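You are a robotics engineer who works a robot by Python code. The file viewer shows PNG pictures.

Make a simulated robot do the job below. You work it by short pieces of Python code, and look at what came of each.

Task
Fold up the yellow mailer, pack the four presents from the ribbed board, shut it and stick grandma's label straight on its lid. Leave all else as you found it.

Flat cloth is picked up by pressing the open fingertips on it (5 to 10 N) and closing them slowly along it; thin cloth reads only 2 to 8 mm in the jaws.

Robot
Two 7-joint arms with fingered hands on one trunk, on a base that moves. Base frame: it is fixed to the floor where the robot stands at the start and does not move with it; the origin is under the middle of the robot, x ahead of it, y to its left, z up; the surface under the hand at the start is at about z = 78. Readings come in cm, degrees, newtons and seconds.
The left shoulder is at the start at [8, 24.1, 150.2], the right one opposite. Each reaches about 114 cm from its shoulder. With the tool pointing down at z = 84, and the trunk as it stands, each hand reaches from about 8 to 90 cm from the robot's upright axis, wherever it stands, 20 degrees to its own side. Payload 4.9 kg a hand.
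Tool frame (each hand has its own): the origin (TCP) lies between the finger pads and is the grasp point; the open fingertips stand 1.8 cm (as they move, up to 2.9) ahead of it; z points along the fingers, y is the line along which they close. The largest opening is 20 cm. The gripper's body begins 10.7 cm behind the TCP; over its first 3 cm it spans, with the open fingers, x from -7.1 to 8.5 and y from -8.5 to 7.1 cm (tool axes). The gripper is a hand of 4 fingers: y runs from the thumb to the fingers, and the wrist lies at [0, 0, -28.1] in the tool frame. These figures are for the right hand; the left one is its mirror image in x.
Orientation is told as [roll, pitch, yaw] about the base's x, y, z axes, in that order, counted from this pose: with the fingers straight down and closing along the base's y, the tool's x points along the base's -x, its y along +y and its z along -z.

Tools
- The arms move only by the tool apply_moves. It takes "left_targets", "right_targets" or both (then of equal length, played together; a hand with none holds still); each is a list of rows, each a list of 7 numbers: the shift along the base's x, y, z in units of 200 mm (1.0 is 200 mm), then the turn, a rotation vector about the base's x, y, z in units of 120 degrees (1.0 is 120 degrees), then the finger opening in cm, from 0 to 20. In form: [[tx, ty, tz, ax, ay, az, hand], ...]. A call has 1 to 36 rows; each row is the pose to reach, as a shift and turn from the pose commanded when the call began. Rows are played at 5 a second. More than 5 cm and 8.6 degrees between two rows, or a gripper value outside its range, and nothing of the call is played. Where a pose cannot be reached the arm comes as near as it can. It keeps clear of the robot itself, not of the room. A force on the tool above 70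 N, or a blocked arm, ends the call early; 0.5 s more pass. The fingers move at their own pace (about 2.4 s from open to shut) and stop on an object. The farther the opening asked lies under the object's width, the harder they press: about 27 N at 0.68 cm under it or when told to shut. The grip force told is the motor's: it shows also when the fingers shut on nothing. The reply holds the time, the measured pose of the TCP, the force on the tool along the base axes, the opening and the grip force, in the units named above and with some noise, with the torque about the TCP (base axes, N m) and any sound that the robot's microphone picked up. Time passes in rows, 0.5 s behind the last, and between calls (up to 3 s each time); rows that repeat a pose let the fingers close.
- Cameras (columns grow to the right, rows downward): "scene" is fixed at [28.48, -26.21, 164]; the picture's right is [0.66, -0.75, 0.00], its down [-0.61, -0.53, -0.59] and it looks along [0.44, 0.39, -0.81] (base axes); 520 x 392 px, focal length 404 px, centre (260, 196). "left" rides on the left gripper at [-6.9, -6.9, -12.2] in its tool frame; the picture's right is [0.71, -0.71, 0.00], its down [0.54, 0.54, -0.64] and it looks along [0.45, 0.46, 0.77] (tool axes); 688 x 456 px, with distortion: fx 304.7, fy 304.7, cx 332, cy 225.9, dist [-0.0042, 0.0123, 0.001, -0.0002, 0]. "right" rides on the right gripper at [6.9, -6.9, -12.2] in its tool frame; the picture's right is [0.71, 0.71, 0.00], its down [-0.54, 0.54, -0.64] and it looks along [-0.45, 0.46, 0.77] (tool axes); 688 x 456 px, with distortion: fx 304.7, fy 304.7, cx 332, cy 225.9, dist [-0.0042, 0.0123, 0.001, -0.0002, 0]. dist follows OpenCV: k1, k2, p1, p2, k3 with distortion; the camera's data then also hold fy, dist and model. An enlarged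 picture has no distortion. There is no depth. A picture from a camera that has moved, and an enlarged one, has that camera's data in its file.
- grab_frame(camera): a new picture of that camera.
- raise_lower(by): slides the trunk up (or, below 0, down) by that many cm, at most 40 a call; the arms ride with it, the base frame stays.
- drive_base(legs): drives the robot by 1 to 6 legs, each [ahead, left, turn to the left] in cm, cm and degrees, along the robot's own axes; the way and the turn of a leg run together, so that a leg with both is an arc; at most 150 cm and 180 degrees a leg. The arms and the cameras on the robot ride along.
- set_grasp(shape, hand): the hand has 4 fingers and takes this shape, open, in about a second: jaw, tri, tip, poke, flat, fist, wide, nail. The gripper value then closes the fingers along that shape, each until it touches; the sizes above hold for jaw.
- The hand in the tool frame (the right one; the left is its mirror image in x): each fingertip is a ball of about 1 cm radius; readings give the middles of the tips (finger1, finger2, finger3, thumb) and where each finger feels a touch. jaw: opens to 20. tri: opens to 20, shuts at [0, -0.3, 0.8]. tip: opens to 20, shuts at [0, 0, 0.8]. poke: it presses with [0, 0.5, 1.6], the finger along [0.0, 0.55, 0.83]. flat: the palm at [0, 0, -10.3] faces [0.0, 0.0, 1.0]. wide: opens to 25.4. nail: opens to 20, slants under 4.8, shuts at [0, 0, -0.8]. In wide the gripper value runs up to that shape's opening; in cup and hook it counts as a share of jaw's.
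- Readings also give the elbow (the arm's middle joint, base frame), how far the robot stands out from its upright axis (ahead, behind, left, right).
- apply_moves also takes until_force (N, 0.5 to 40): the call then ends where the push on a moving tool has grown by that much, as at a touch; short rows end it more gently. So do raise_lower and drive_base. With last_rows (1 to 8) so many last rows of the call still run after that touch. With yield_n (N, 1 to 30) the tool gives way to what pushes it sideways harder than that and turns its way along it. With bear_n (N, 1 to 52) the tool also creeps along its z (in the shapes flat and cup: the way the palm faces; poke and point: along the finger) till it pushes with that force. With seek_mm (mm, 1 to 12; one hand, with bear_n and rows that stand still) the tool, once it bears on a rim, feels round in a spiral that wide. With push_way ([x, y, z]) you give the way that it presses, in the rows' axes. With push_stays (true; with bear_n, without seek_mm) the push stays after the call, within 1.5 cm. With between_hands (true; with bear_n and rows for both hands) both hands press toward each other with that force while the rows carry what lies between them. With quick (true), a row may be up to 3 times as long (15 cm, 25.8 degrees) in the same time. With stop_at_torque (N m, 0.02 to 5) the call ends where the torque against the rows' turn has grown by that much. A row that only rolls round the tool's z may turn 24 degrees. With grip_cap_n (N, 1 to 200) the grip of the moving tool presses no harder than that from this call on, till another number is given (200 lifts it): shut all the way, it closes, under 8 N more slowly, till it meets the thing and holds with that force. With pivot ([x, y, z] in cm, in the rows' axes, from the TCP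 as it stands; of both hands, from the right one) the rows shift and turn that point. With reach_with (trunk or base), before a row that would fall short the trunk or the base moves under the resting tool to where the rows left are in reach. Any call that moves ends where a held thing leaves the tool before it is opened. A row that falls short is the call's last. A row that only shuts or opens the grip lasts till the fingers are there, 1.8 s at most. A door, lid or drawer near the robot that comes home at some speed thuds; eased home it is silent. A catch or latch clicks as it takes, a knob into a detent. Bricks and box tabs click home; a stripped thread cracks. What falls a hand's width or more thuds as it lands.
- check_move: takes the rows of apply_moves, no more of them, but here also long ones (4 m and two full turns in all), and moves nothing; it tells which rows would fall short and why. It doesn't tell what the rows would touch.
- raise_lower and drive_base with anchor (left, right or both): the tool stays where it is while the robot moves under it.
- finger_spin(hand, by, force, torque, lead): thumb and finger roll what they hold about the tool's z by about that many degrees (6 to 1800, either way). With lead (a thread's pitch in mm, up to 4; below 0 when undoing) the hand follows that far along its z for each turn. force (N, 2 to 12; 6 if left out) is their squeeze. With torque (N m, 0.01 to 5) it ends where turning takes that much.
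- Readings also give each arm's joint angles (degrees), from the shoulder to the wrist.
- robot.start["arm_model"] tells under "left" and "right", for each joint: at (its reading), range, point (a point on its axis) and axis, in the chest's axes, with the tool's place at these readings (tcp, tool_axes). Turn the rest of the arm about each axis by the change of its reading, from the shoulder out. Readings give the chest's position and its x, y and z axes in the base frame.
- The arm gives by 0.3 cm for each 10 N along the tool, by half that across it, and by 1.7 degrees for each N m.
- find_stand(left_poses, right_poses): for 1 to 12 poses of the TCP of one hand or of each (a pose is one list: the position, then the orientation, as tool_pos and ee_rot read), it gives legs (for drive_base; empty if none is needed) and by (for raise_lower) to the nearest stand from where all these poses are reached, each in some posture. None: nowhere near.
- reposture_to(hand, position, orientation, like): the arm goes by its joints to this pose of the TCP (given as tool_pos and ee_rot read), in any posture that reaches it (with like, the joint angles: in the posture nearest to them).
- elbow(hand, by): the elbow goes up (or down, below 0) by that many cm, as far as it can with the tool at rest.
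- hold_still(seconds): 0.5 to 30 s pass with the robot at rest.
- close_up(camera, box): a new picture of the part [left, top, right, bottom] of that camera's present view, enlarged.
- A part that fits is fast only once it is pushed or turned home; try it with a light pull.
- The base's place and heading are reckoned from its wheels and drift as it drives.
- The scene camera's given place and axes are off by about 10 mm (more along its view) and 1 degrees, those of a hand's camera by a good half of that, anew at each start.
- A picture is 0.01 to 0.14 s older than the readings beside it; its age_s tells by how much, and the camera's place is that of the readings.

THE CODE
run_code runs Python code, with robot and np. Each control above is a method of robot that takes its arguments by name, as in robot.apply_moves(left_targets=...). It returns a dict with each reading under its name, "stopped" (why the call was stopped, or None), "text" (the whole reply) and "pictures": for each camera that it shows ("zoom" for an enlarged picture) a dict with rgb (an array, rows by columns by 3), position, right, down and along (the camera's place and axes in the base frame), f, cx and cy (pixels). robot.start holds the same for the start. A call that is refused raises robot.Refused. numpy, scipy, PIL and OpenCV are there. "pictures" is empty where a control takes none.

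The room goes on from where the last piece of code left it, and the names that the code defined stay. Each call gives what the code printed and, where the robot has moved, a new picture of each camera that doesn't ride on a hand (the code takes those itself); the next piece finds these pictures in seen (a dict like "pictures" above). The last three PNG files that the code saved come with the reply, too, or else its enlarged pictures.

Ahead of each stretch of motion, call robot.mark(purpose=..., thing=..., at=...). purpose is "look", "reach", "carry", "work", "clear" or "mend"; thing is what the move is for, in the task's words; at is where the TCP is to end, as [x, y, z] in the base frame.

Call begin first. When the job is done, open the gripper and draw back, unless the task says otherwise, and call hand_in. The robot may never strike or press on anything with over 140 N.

Request:
begin()

```text
The code runs in /workdir/runs/start0.
clock: 0.0
left_tool_pos: [51.9, 62.56, 95.78]
left_ee_rot: [-0.1, 0.2, 0.0]
left_ft_force: [-0.1, 0.2, -0.2]
left_moment: [0.0, -0.02, 0.01]
left_opening: 19.98
left_grasp_force: 0.1
left_shape: jaw
left_fingertips: [[-10.98, -0.01, 0.77], [-0.03, 11.05, 0.78], [11.01, 0.03, 0.78], [0.0, -10.96, 0.84]]
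left_joint angles: [20.9, 21.7, 26.5, 96.3, -10.4, -115.4, 39.7]
left_elbow: [25.96, 32.76, 110.03]
right_tool_pos: [58.71, -1.44, 94.13]
right_ee_rot: [-0.1, 0.0, -0.1]
right_ft_force: [-0.3, 0.1, 1.0]
right_moment: [0.0, 0.03, 0.01]
right_opening: 19.98
right_grasp_force: 0.0
right_shape: jaw
right_fingertips: [[10.86, 0.01, 0.91], [0.03, 10.86, 0.8], [-10.88, -0.03, 0.83], [0.02, -10.96, 0.85]]
right_joint angles: [-29.8, 15.8, 6.9, 99.9, -2.1, -115.4, -67.7]
right_elbow: [22.15, -16.31, 108.2]
trunk travel left (down, up): [-52.0, 32.0]
robot x, y, heading: [0.08, -0.28, -0.0]
stands out: [70.7, 30.0, 74.7, 34.5]
chest position: [0.58, 0.29, 150.3]
chest axes: [[1.0, 0.0, -0.0036], [0.0, 1.0, -0.0018], [0.0036, 0.0018, 1.0]]
at 0 s; pictures: scene
```

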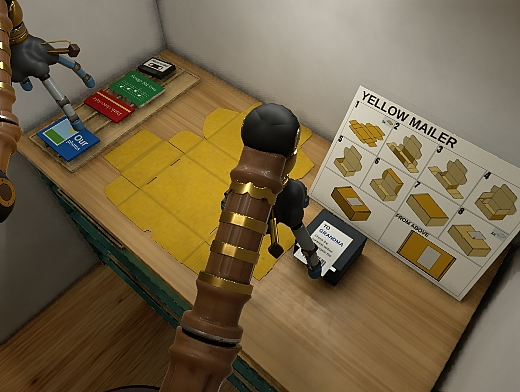

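```python
from PIL import Image
import cv2, json
def save(p,name):
    Image.fromarray(p['rgb']).save(name)
print(robot.start.keys())
r=robot.close_up(camera='scene',box=[305,80,520,310]); print(r['text'])
p=r['pictures']['zoom']; print(p['rgb'].shape,{k:v for k,v in p.items() if k!='rgb'})
save(p,'a.png')
r=robot.grab_frame(camera='left'); save(r['pictures']['left'],'b.png')
r=robot.grab_frame(camera='right'); save(r['pictures']['right'],'c.png'); print(r['text'])
```

```text
dict_keys(['stopped', 'text', 'clock', 'left_tool_pos', 'left_ee_rot', 'left_ft_force', 'left_moment', 'left_opening', 'left_grasp_force', 'left_shape', 'left_fingertips', 'left_joint angles', 'left_elbow', 'right_tool_pos', 'right_ee_rot', 'right_ft_force', 'right_moment', 'right_opening', 'right_grasp_force', 'right_shape', 'right_fingertips', 'right_joint angles', 'right_elbow', 'trunk travel left (down, up)', 'robot x, y, heading', 'stands out', 'chest position', 'chest axes', 'pictures', 'arm_model'])
1.70 times; it has an f, cx and cy of its own
(392, 520, 3) {'position': array([ 28.48, -26.21, 164.  ]), 'right': array([ 0.6567, -0.7541,  0.    ]), 'down': array([-0.6098, -0.531 , -0.5884]), 'along': array([ 0.4438,  0.3864, -0.8085]), 'f': 688.2, 'cx': 76.9, 'cy': 197.7, 'age_s': 0.06}
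taken
at 0 s; pictures: a.png, b.png, c.png
```

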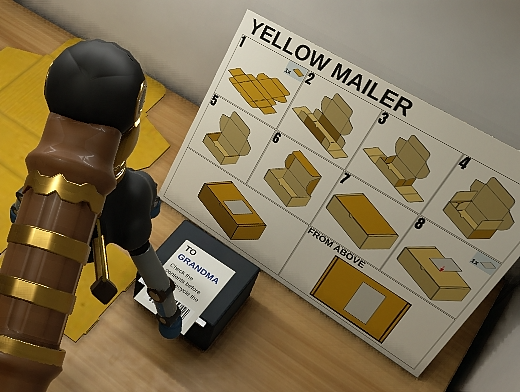

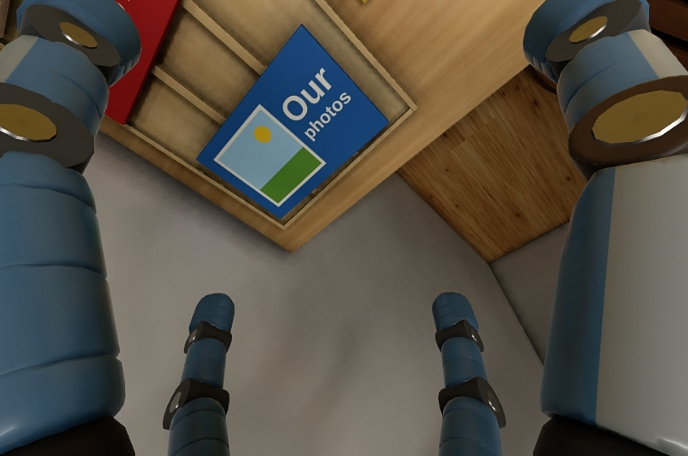

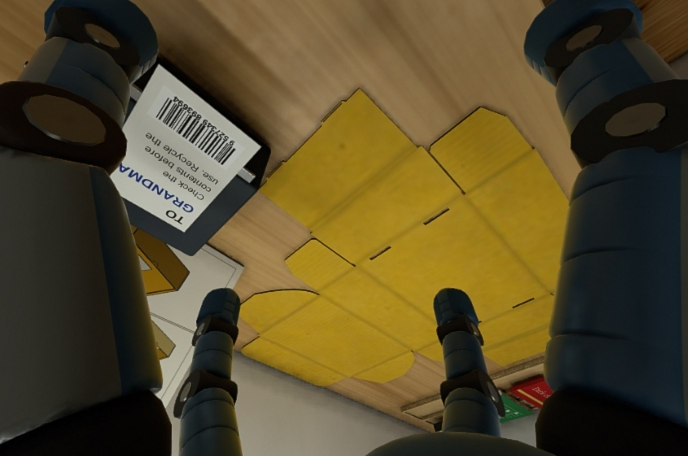

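```python
def cu(cam,box,name=None):
    r=robot.close_up(camera=cam,box=box); p=r['pictures']['zoom']
    if name: save(p,name)
    return p
cu('scene',[335,95,435,170],'a.png');cu('scene',[420,130,520,230],'b.png');cu('scene',[315,140,415,235],'c.png')
```

```text
at 0 s; pictures: a.png, b.png, c.png
```

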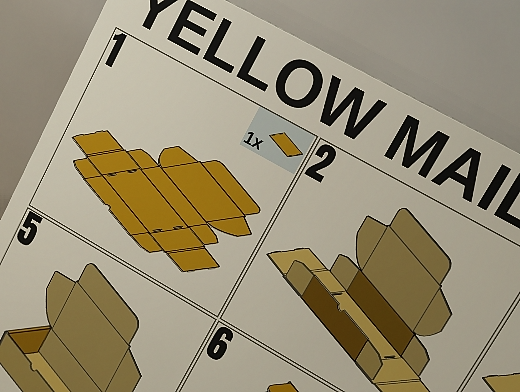

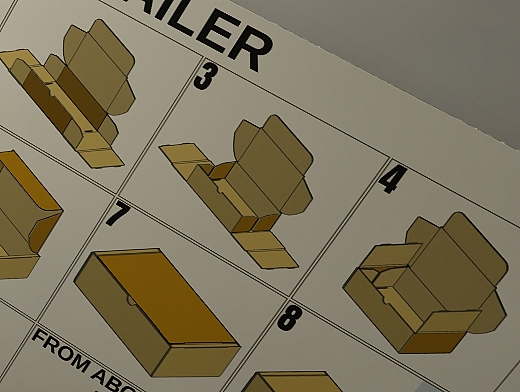

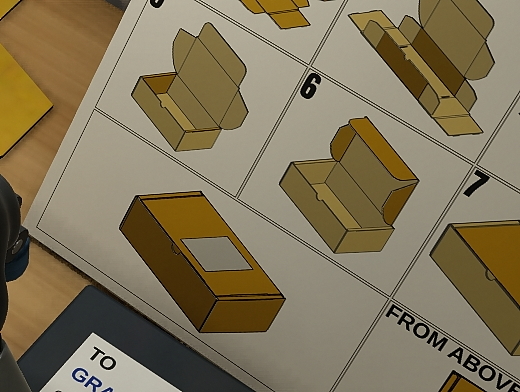

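```python
cu('scene',[390,180,510,290],'a.png');cu('scene',[280,195,380,295],'b.png');cu('scene',[20,45,210,190],'c.png')
```

```text
at 0 s; pictures: a.png, b.png, c.png
```

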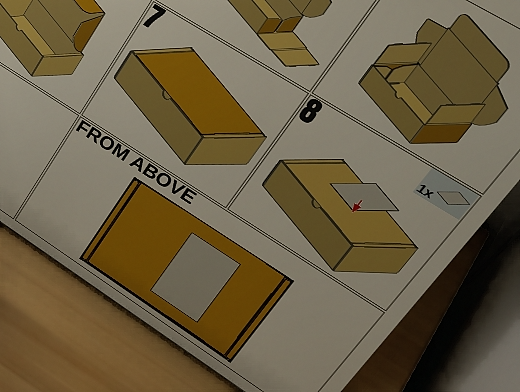

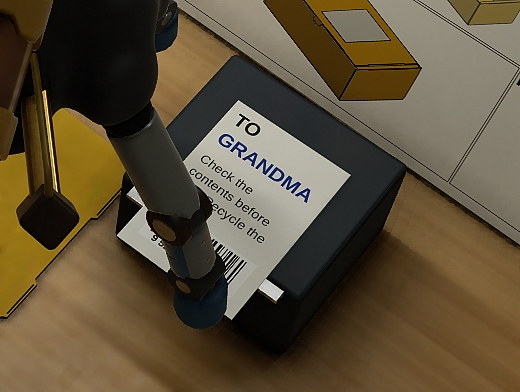

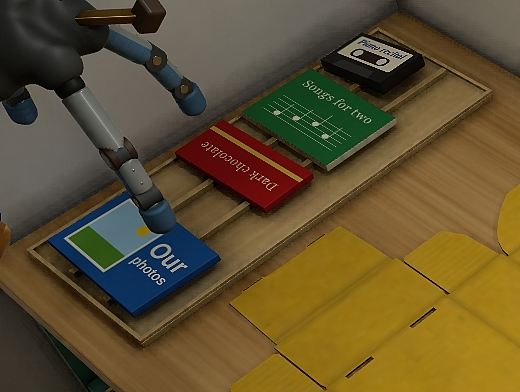

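```python
def ray(p,u,v):
    x=(u-p['cx'])/p['f']; y=(v-p['cy'])/p.get('fy',p['f'])
    if 'dist' in p and p['dist'] is not None:
        pt=cv2.undistortPoints(np.array([[[u,v]]],float),np.array([[p['f'],0,p['cx']],[0,p.get('fy',p['f']),p['cy']],[0,0,1]]),np.array(p['dist'],float))
        x,y=pt[0,0]
    d=np.array(p['along'])+x*np.array(p['right'])+y*np.array(p['down'])
    return np.array(p['position'],float),d/np.linalg.norm(d)
def hit(p,u,v,z):
    o,d=ray(p,u,v); return o+d*(z-o[2])/d[2]
def proj(p,P):
    P=np.asarray(P,float)-np.array(p['position'])
    z=P@np.array(p['along']); x=P@np.array(p['right'])/z; y=P@np.array(p['down'])/z
    if 'dist' in p and p['dist'] is not None:
        k1,k2,p1,p2,k3=p['dist']; r2=x*x+y*y; s=1+k1*r2+k2*r2*r2+k3*r2**3
        x,y=x*s+2*p1*x*y+p2*(r2+2*x*x), y*s+p1*(r2+2*y*y)+2*p2*x*y
    u=p['cx']+p['f']*x; v=p['cy']+p.get('fy',p['f'])*y
    u=np.where(z>0.5,u,-1e4)
    return np.stack([u,v],-1)
def ortho(p,z,x0,x1,y0,y1,s=10,grid=5):
    # picture: up=+x, left=+y
    xs=x1-(np.arange(int((x1-x0)*s))+.5)/s; ys=y1-(np.arange(int((y1-y0)*s))+.5)/s
    X,Y=np.meshgrid(xs,ys,indexing='ij')
    uv=proj(p,np.stack([X,Y,np.full_like(X,z)],-1)).astype(np.float32)
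    im=cv2.remap(p['rgb'],uv[...,0],uv[...,1],cv2.INTER_CUBIC)
    if grid:
        ov=im.copy()
        for x in np.arange(np.ceil(x0/grid)*grid,x1,grid):
            r=int((x1-x)*s); cv2.line(ov,(0,r),(im.shape[1],r),(0,255,255),1)
        for y in np.arange(np.ceil(y0/grid)*grid,y1,grid):
            c=int((y1-y)*s); cv2.line(ov,(c,0),(c,im.shape[0]),(0,255,255),1)
        im=cv2.addWeighted(im,.75,ov,.25,0)
        for x in np.arange(np.ceil(x0/grid)*grid,x1,grid):
            cv2.putText(im,'%g'%x,(1,int((x1-x)*s)-1),0,.4,(255,255,255),1)
        for y in np.arange(np.ceil(y0/grid)*grid,y1,grid):
            cv2.putText(im,'%g'%y,(int((y1-y)*s)+1,11),0,.4,(255,255,255),1)
    return im
def sv(im,name): Image.fromarray(im).save(name)
# mosaic of the scene at 4x
def mosaic(cam,box,k=4):
    l,t,r,b=box
    tiles=[]
    w,h=(520/k,392/k) if cam=='scene' else (688/k,456/k)
    for y in np.arange(t,b,h*0.95):
        for x in np.arange(l,r,w*0.95):
            W,H=(520,392) if cam=='scene' else (688,456)
            x_=min(x,W-w);y_=min(y,H-h)
            tiles.append(cu(cam,[x_,y_,x_+w,y_+h]))
    return tiles
def ortho_m(tiles,z,x0,x1,y0,y1,s=10,grid=5):
    out=None
    for p in tiles:
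        im=ortho(p,z,x0,x1,y0,y1,s,0)
        q=dict(p); q['rgb']=np.full_like(p['rgb'],255); q['rgb'][:2]=0;q['rgb'][-2:]=0;q['rgb'][:,:2]=0;q['rgb'][:,-2:]=0
        m=ortho(q,z,x0,x1,y0,y1,s,0)[...,0]>250
        if out is None: out=np.zeros_like(im)
        out[m]=im[m]
    im=out
    if grid:
        ov=im.copy()
        for x in np.arange(np.ceil(x0/grid)*grid,x1,grid):
            r=int((x1-x)*s); cv2.line(ov,(0,r),(im.shape[1],r),(0,255,255),1)
        for y in np.arange(np.ceil(y0/grid)*grid,y1,grid):
            c=int((y1-y)*s); cv2.line(ov,(c,0),(c,im.shape[0]),(0,255,255),1)
        im=cv2.addWeighted(im,.75,ov,.25,0)
        for x in np.arange(np.ceil(x0/grid)*grid,x1,grid):
            cv2.putText(im,'%g'%x,(1,int((x1-x)*s)-1),0,.4,(255,255,255),1)
        for y in np.arange(np.ceil(y0/grid)*grid,y1,grid):
            cv2.putText(im,'%g'%y,(int((y1-y)*s)+1,11),0,.4,(255,255,255),1)
    return im
S0=mosaic('scene',[0,20,520,392],4)
R0=mosaic('right',[100,0,600,456],3)
L0=mosaic('left',[100,0,600,300],3)
sv(ortho_m(S0,78,25,110,-45,80,10),'a.png')
sv(ortho_m(R0,78,25,110,-45,80,10),'b.png')
```

```text
at 0 s; pictures: a.png, b.png
```

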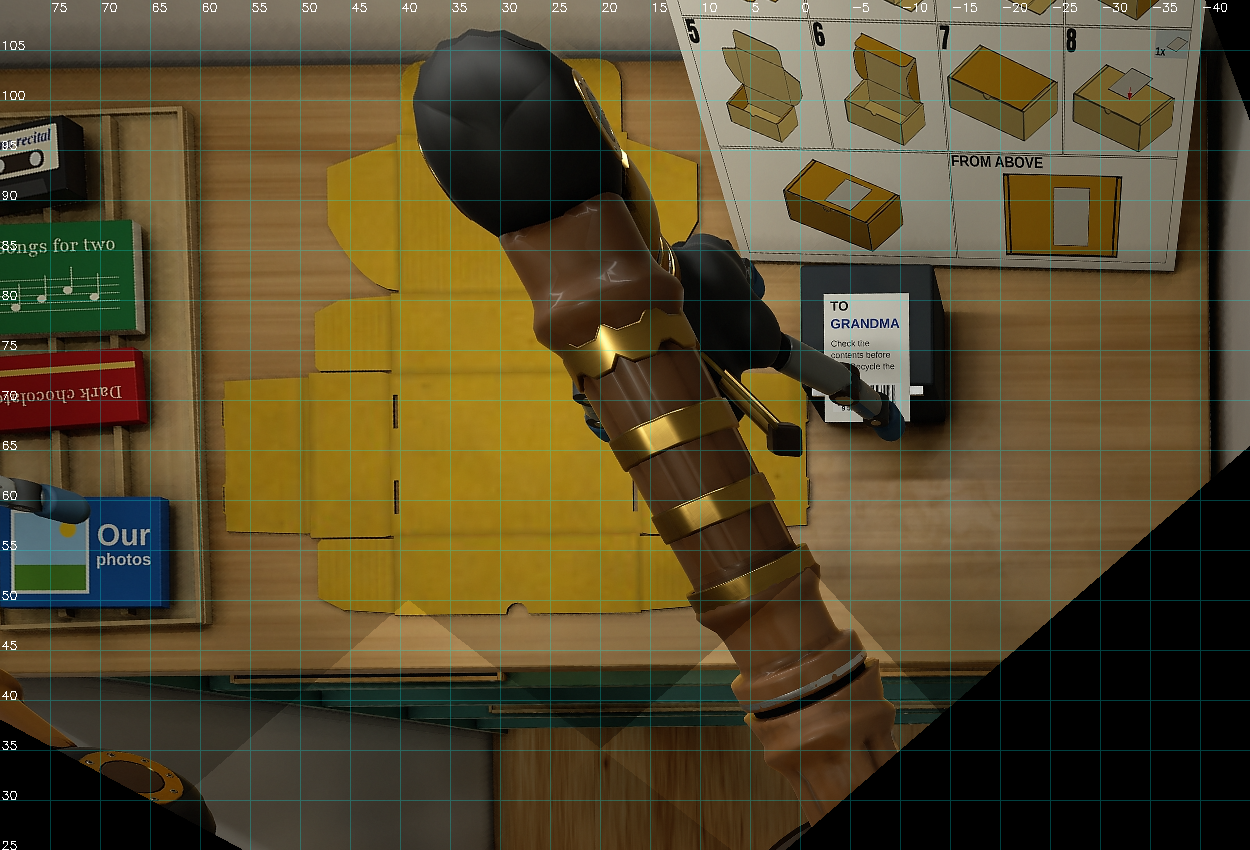

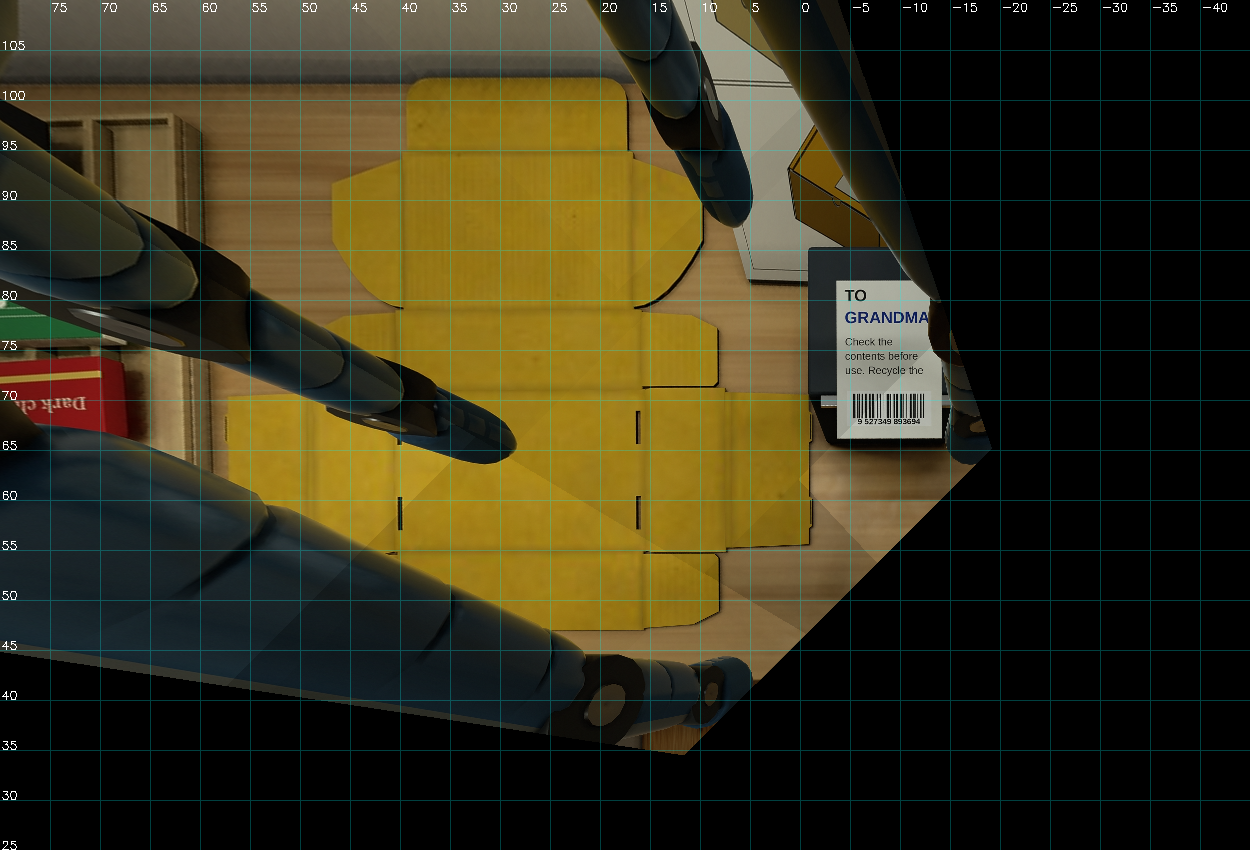

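```python
def big(cam,box,name=None,f=2):
    p=cu(cam,box); im=cv2.resize(p['rgb'],None,fx=f,fy=f,interpolation=cv2.INTER_CUBIC)
    if name: sv(im,name)
    return p
big('scene',[345,108,432,174],'a.png');big('scene',[420,140,507,206],'b.png');big('scene',[440,160,520,225],'c.png')
```

```text
at 0 s; pictures: a.png, b.png, c.png
```

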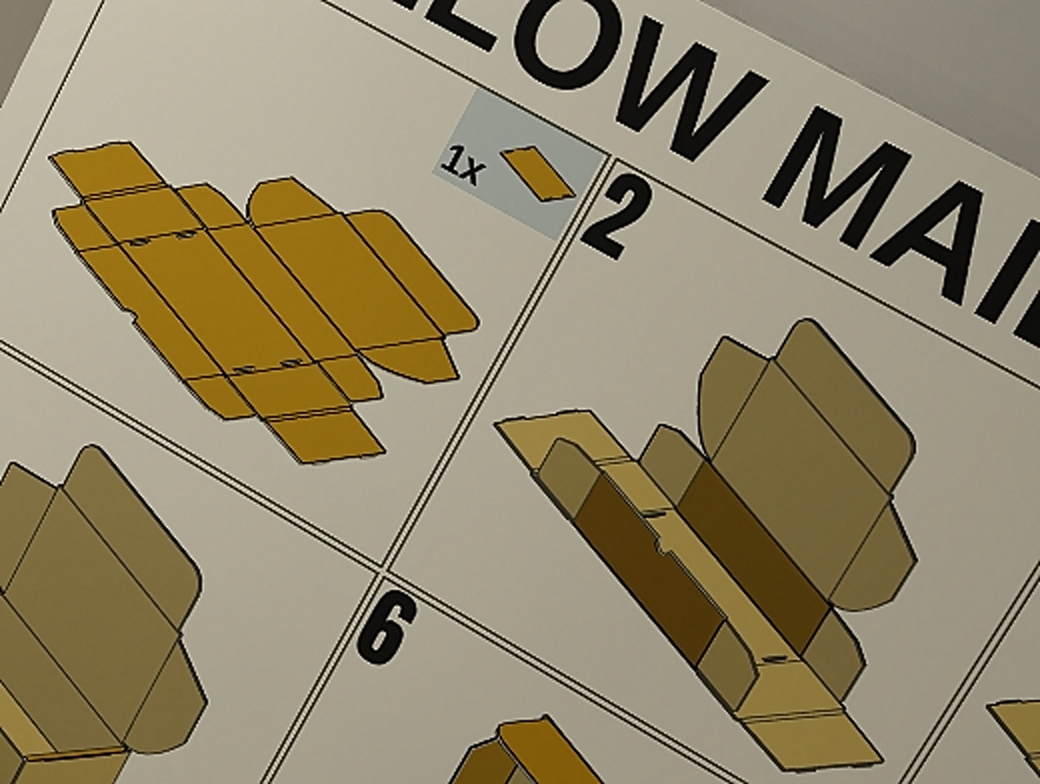

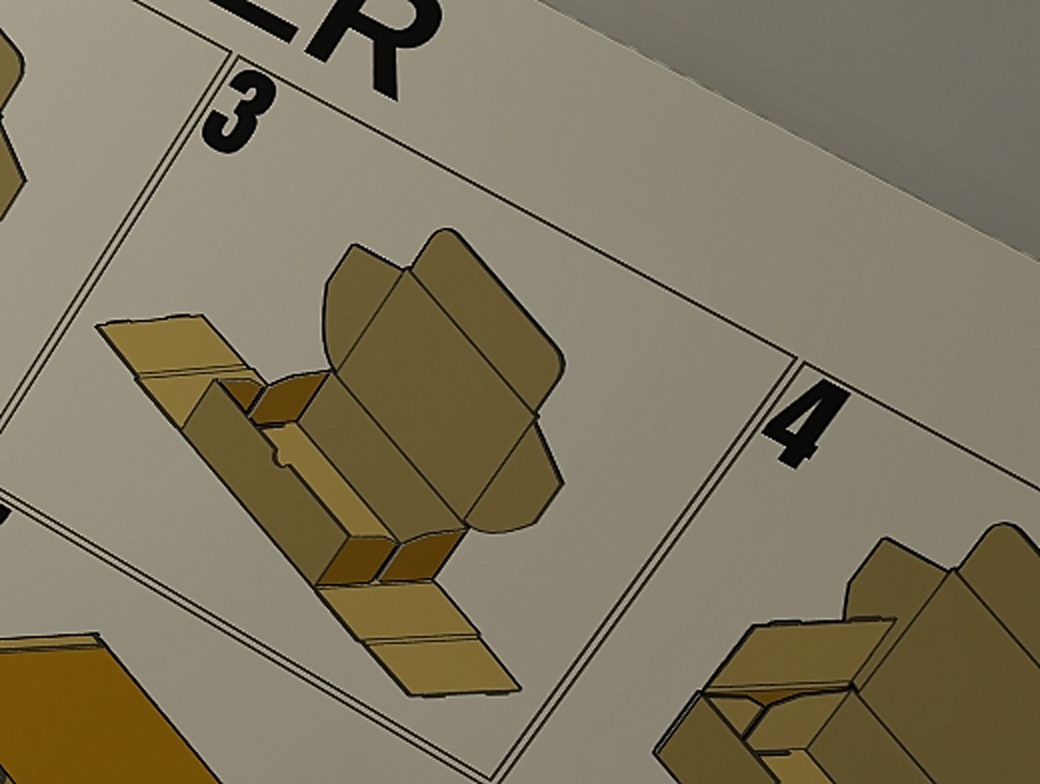

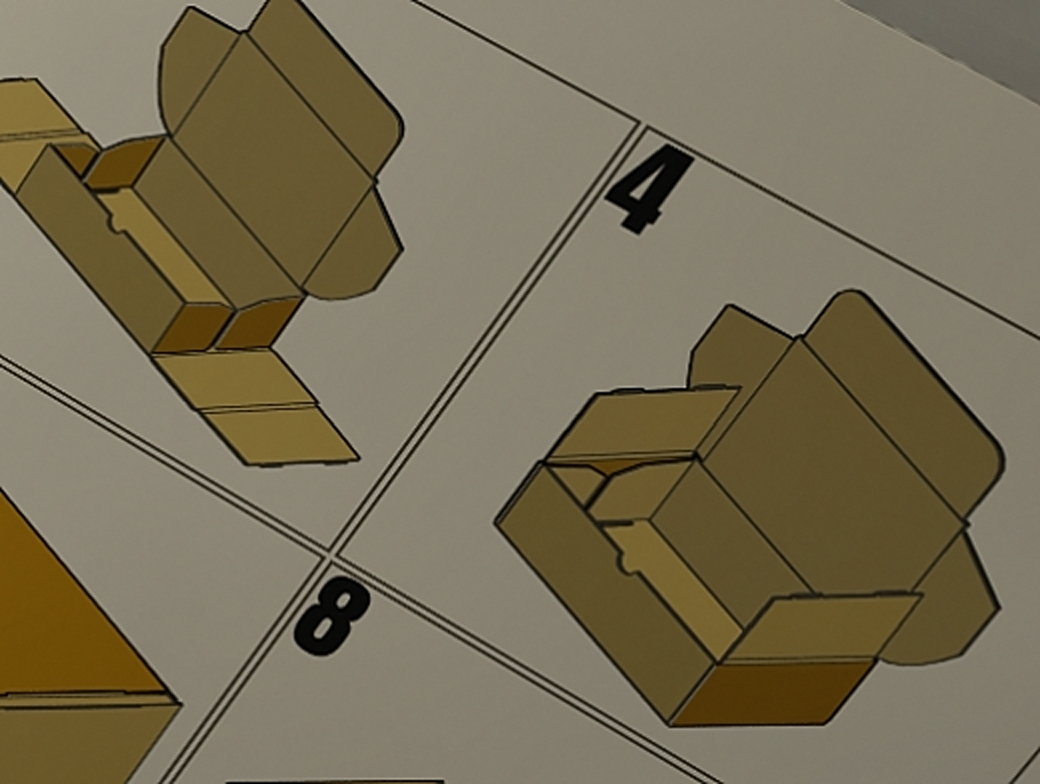

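```python
big('scene',[325,142,412,208],'a.png');big('scene',[400,185,500,262],'b.png')
sv(ortho_m(R0,78,44,76,-4,44,25,grid=0),'c.png')
```

```text
at 0 s; pictures: a.png, b.png, c.png
```

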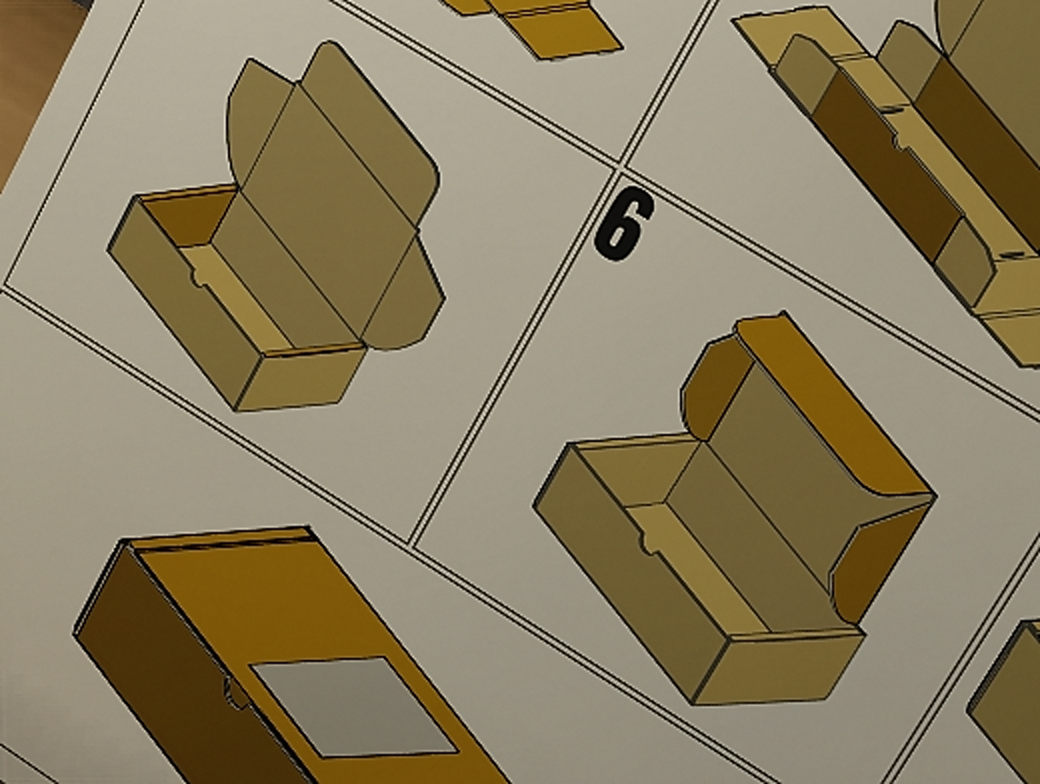

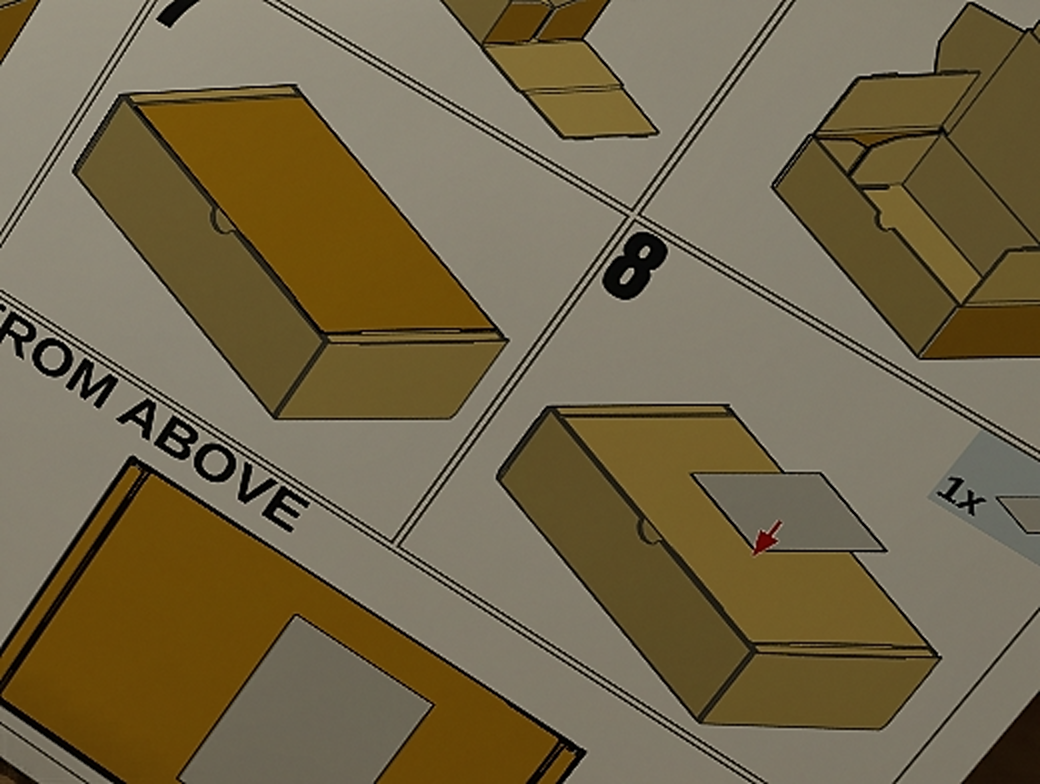

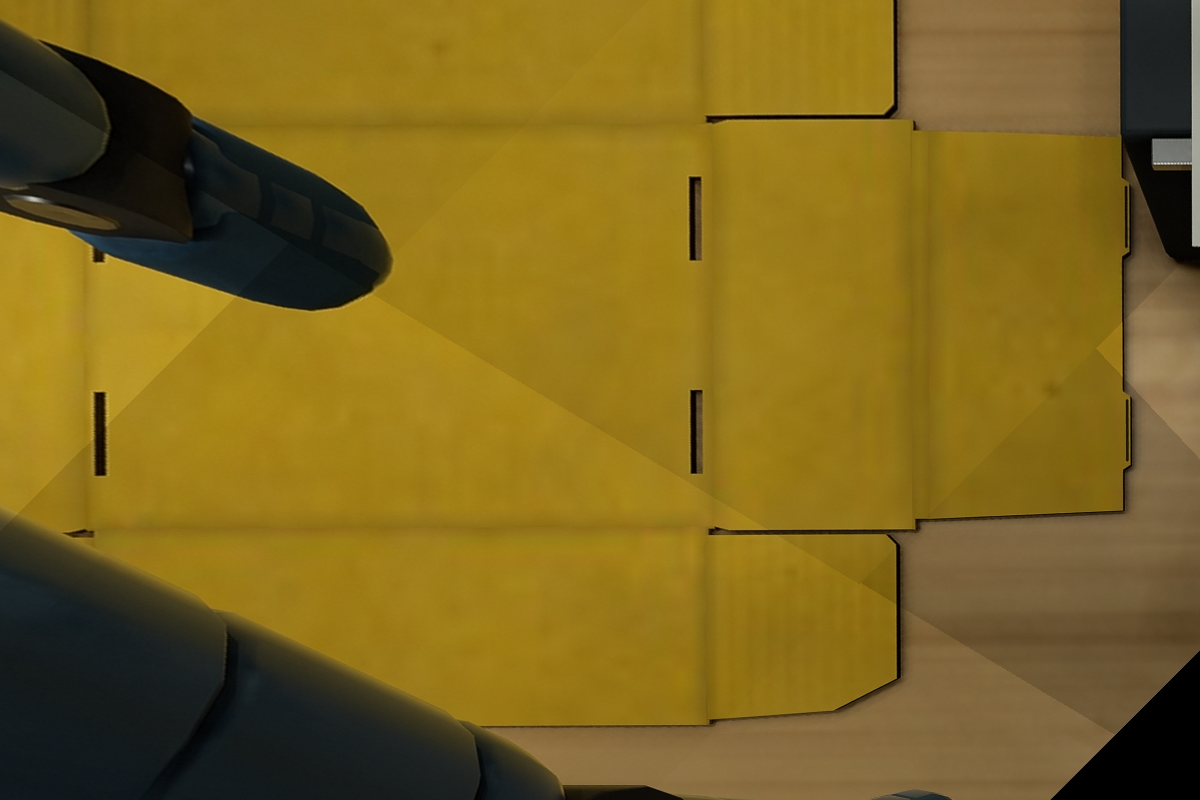

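```python
big('right',[270,215,385,291],'a.png',1.6);big('right',[400,270,515,346],'b.png',1.6);big('scene',[0,20,130,140],'c.png')
print(json.dumps(robot.start['arm_model'],default=lambda o:np.array(o).tolist()))
```

```text
{"left": {"at": [20.86, 21.66, 26.53, 96.31, -10.44, -115.37, 39.72], "range": [[-107.0, 107.0], [-66.0, 124.0], [-147.0, 147.0], [2.0, 147.0], [-164.0, 164.0], [-115.0, 115.0], [-172.0, 172.0]], "point": [[7.43, 23.81, 11.11], [7.46, 23.83, 0.08], [12.14, 25.61, -12.37], [25.59, 32.73, -40.03], [34.9, 42.77, -37.97], [51.03, 62.25, -25.79], [51.08, 62.27, -32.79]], "axis": [[-0.0036, -0.0018, 1.0], [0.3561, -0.9345, -0.0004], [-0.3483, -0.1331, 0.9279], [0.7059, -0.6885, 0.1662], [-0.5748, -0.6939, -0.4337], [0.7692, -0.639, 0.003], [-0.0061, -0.0026, 1.0]], "slides": [false, false, false, false, false, false, false], "tcp": [51.2, 62.32, -53.86], "tool_axes": [[-1.0, 0.0, -0.0061], [0.0, 1.0, 0.0026], [0.0061, 0.0026, -1.0]]}, "right": {"at": [-29.78, 15.78, 6.86, 99.87, -2.08, -115.36, -67.71], "range": [[-107.0, 107.0], [-66.0, 124.0], [-147.0, 147.0], [2.0, 147.0], [-164.0, 164.0], [-115.0, 115.0], [-172.0, 172.0]], "point": [[7.43, -24.38, 11.03], [7.46, -24.36, 0.0], [10.68, -22.52, -12.9], [21.85, -16.71, -41.85], [34.46, -11.38, -39.84], [57.86, -1.79, -27.64], [57.9, -1.77, -34.64]], "axis": [[0.0036, 0.0018, -1.0], [0.4966, -0.868, 0.0002], [0.2395, 0.1368, -0.9612], [0.3935, -0.9187, -0.0327], [0.8334, 0.3415, 0.4345], [0.3792, -0.9253, -0.0001], [0.0063, 0.0026, -1.0]], "slides": [false, false, false, false, false, false, false], "tcp": [58.04, -1.72, -55.71], "tool_axes": [[-1.0, 0.0002, -0.0063], [0.0002, 1.0, 0.0026], [0.0063, 0.0026, -1.0]]}}
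at 0 s; pictures: a.png, b.png, c.png
```

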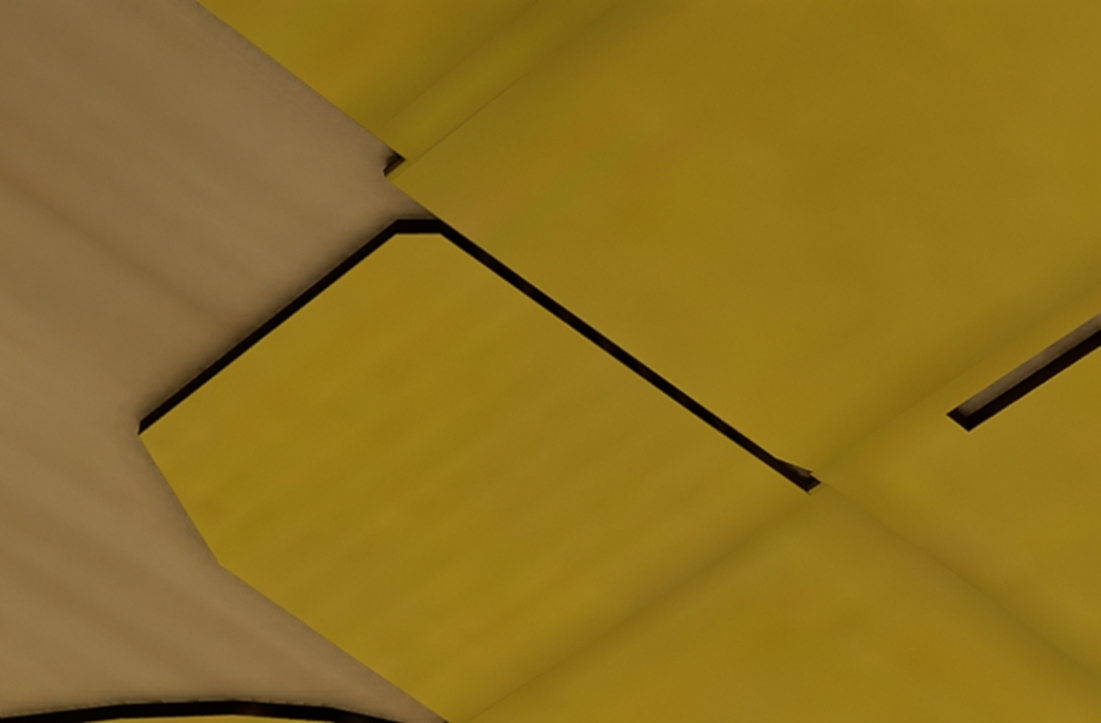

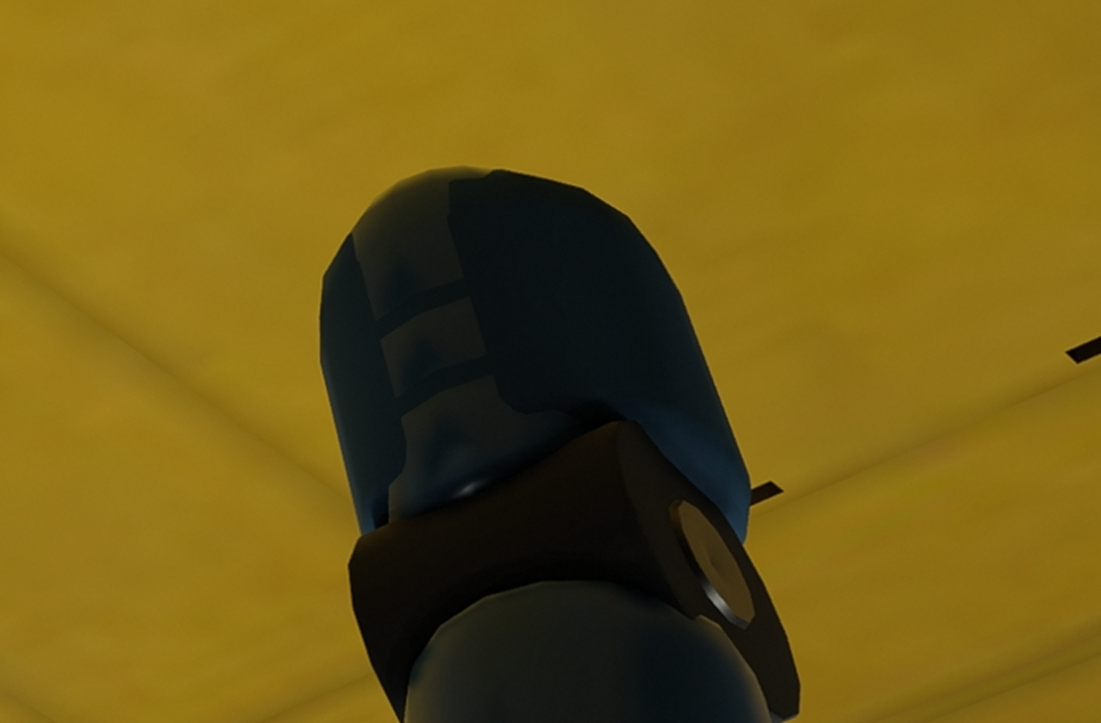

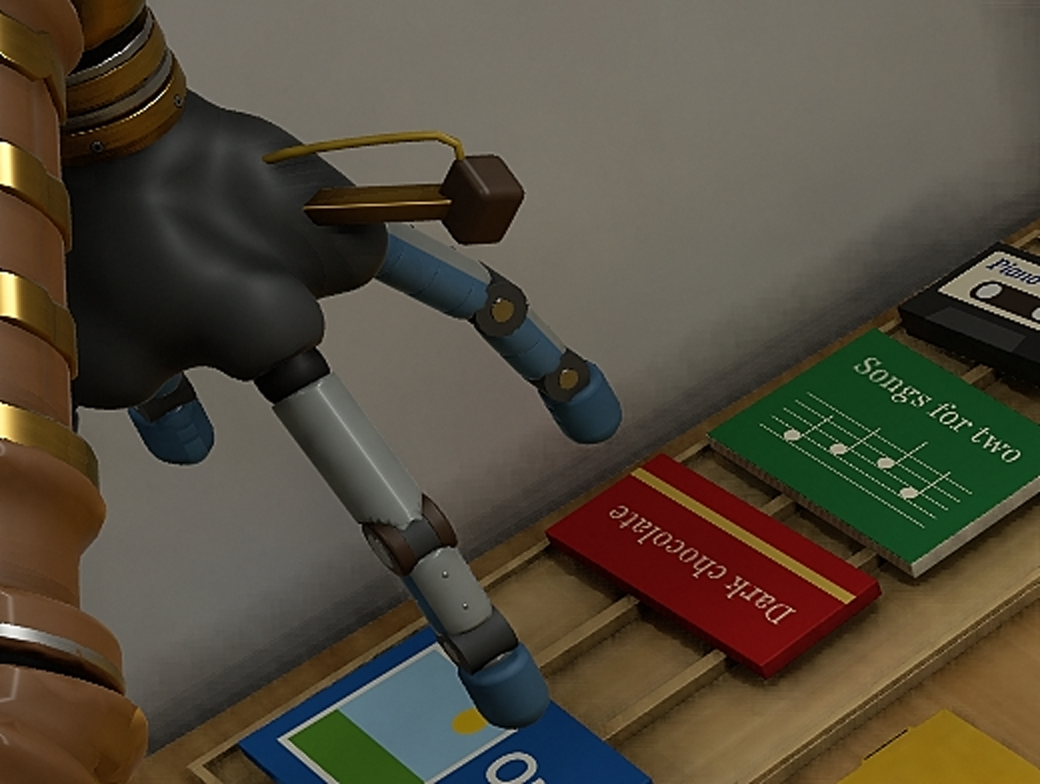

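```python
from scipy.spatial.transform import Rotation as Rot
from scipy.optimize import least_squares
Lf=robot.grab_frame(camera='left')['pictures']['left']; Rf=robot.grab_frame(camera='right')['pictures']['right']; Sf=robot.grab_frame(camera='scene')['pictures']['scene']
print({k:v for k,v in Lf.items() if k!='rgb'})
print('table corner',hit(Lf,292,251,78),'room corner floor',hit(Lf,490,262,0),hit(Lf,398,174,0),hit(Lf,545,365,0),hit(Lf,570,225,0))
print('scene',hit(Sf,16,146,78),hit(Sf,166,50,78),hit(Sf,102,262,0),hit(Sf,0,340,0),hit(Sf,130,386,30),hit(Sf,130,386,0))
sv(ortho_m(S0,80,42,104,52,88,16),'a.png')
sv(ortho_m(L0,80,42,104,52,88,16),'b.png')
```

```text
{'position': array([ 58.93,  55.85, 108.06]), 'right': array([-7.069e-01, -7.073e-01,  7.000e-04]), 'down': array([-0.5409,  0.5412,  0.6438]), 'along': array([-0.4557,  0.4548, -0.7652]), 'f': 304.7, 'cx': 332.0, 'cy': 225.9, 'fy': 304.7, 'dist': array([-0.0042,  0.0123,  0.001 , -0.0002,  0.    ]), 'model': 'radial', 'age_s': 0.027}
table corner [41.73441879 80.84234296 78.        ] room corner floor [-8.01288663e+01  7.96840452e+01  1.42108547e-14] [-4.89302558 81.68971512  0.        ] [-214.21126021  103.40373783    0.        ] [-82.6848019   41.93575767   0.        ]
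scene [42.79970411 79.91868481 78.        ] [102.30442749  82.62427751  78.        ] [ 4.42830788e+01  8.15934968e+01 -2.84217094e-14] [-3.1659351 83.7198726  0.       ] [21.74540605 20.62194491 30.        ] [20.23766114 31.10670869  0.        ]
at 0 s; pictures: a.png, b.png
```

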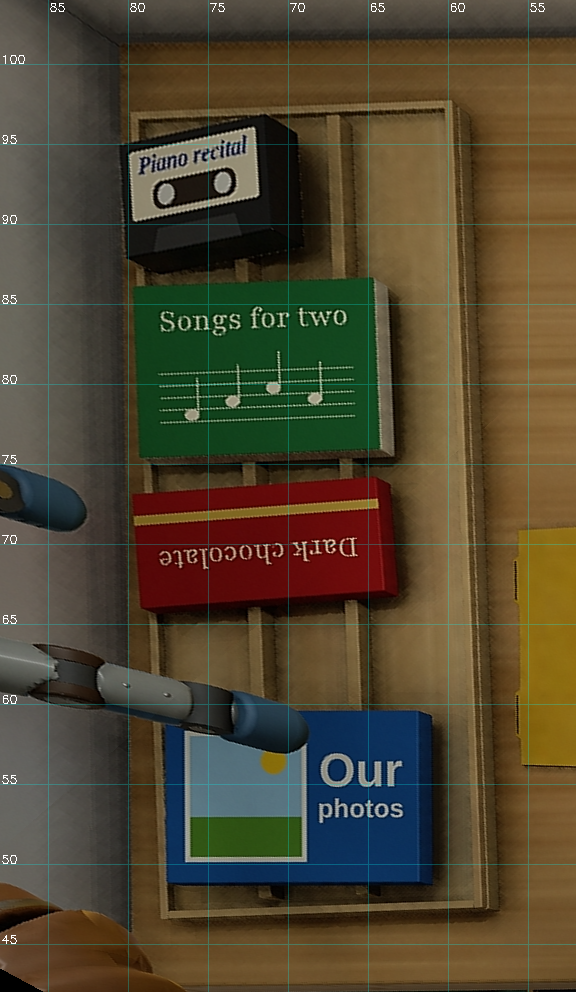

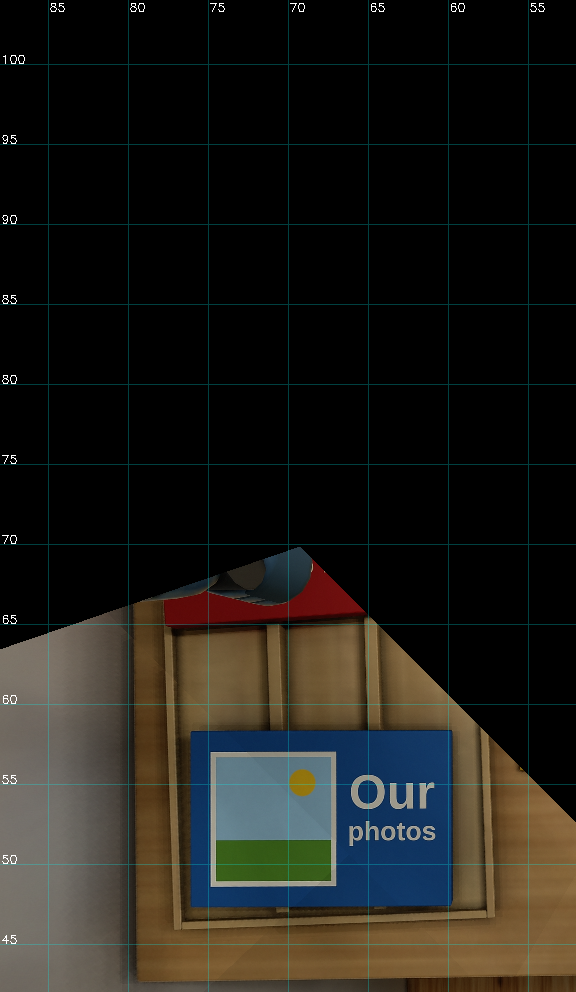

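```python
p=cu('scene',[0,20,130,140])
def hitplane(p,u,v,n,c):
    o,d=ray(p,u,v); n=np.array(n,float); return o+d*(c-o@n)/(d@n)
T=np.array([51.9,62.56,95.78])
for nm,(u,v) in dict(pip=(505,308),dip=(568,378),tip=(590,414),root=(385,258),base=(340,232),cam=(483,198)).items():
    print(nm,(hitplane(p,u/2,v/2,[0,1,0],62.56-(1.1 if nm in('pip','dip') else 0)-(6.9 if nm=='cam' else 0))-T).round(1))
for nm,(u,v) in dict(pip=(410,535),dip=(478,642),tip=(508,692),root=(300,385),base=(285,355)).items():
    print('th',nm,(hitplane(p,u/2,v/2,[1,0,0],51.9)-T).round(1))
# own camera: joint caps
T=np.array([58.71,-1.44,94.13])
print(hitplane(Rf,581,36,[0,1,0],-1.44-1.1)-T, hitplane(Rf,636,119,[0,1,0],-1.44-1.1)-T)
print(proj(Rf,T+np.array([[-10.86,0,-.91],[0,10.86,-.8],[10.88,0,-.83],[0,-10.96,-.85]])))
print(proj(p,np.array([51.9,62.56,95.78])+np.array([[10.98,0,-.77],[0,11.05,-.78],[0,-10.96,-.84]]))*2)
big('scene',[215,90,345,290],'a.png'); big('right',[480,0,688,200],'b.png',1.5)
```

```text
pip [ 9.9 -1.1  7.6]
dip [11.1 -1.1  3.7]
tip [11.8  0.   1. ]
root [ 7.   0.  10.7]
base [ 6.   0.  12.4]
cam [ 8.5 -6.9 15.5]
th pip [  0.  -11.2   8.9]
th dip [  0.  -12.6   4.9]
th tip [  0.  -13.    2.9]
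th root [ 0.  -8.  13.4]
th base [ 0.  -8.  14.6]
[-10.65720381  -1.1          2.67285552] [-9.48920377 -1.1         6.34274676]
[[535.39368665  40.67060075]
 [440.63035368 298.95415367]
 [217.8528103  298.83835102]
 [113.83568742  38.719409  ]]
[[587.90856714 460.60362532]
 [190.13082012 477.69124977]
 [512.39516142 739.83624835]]
at 0 s; pictures: a.png, b.png
```

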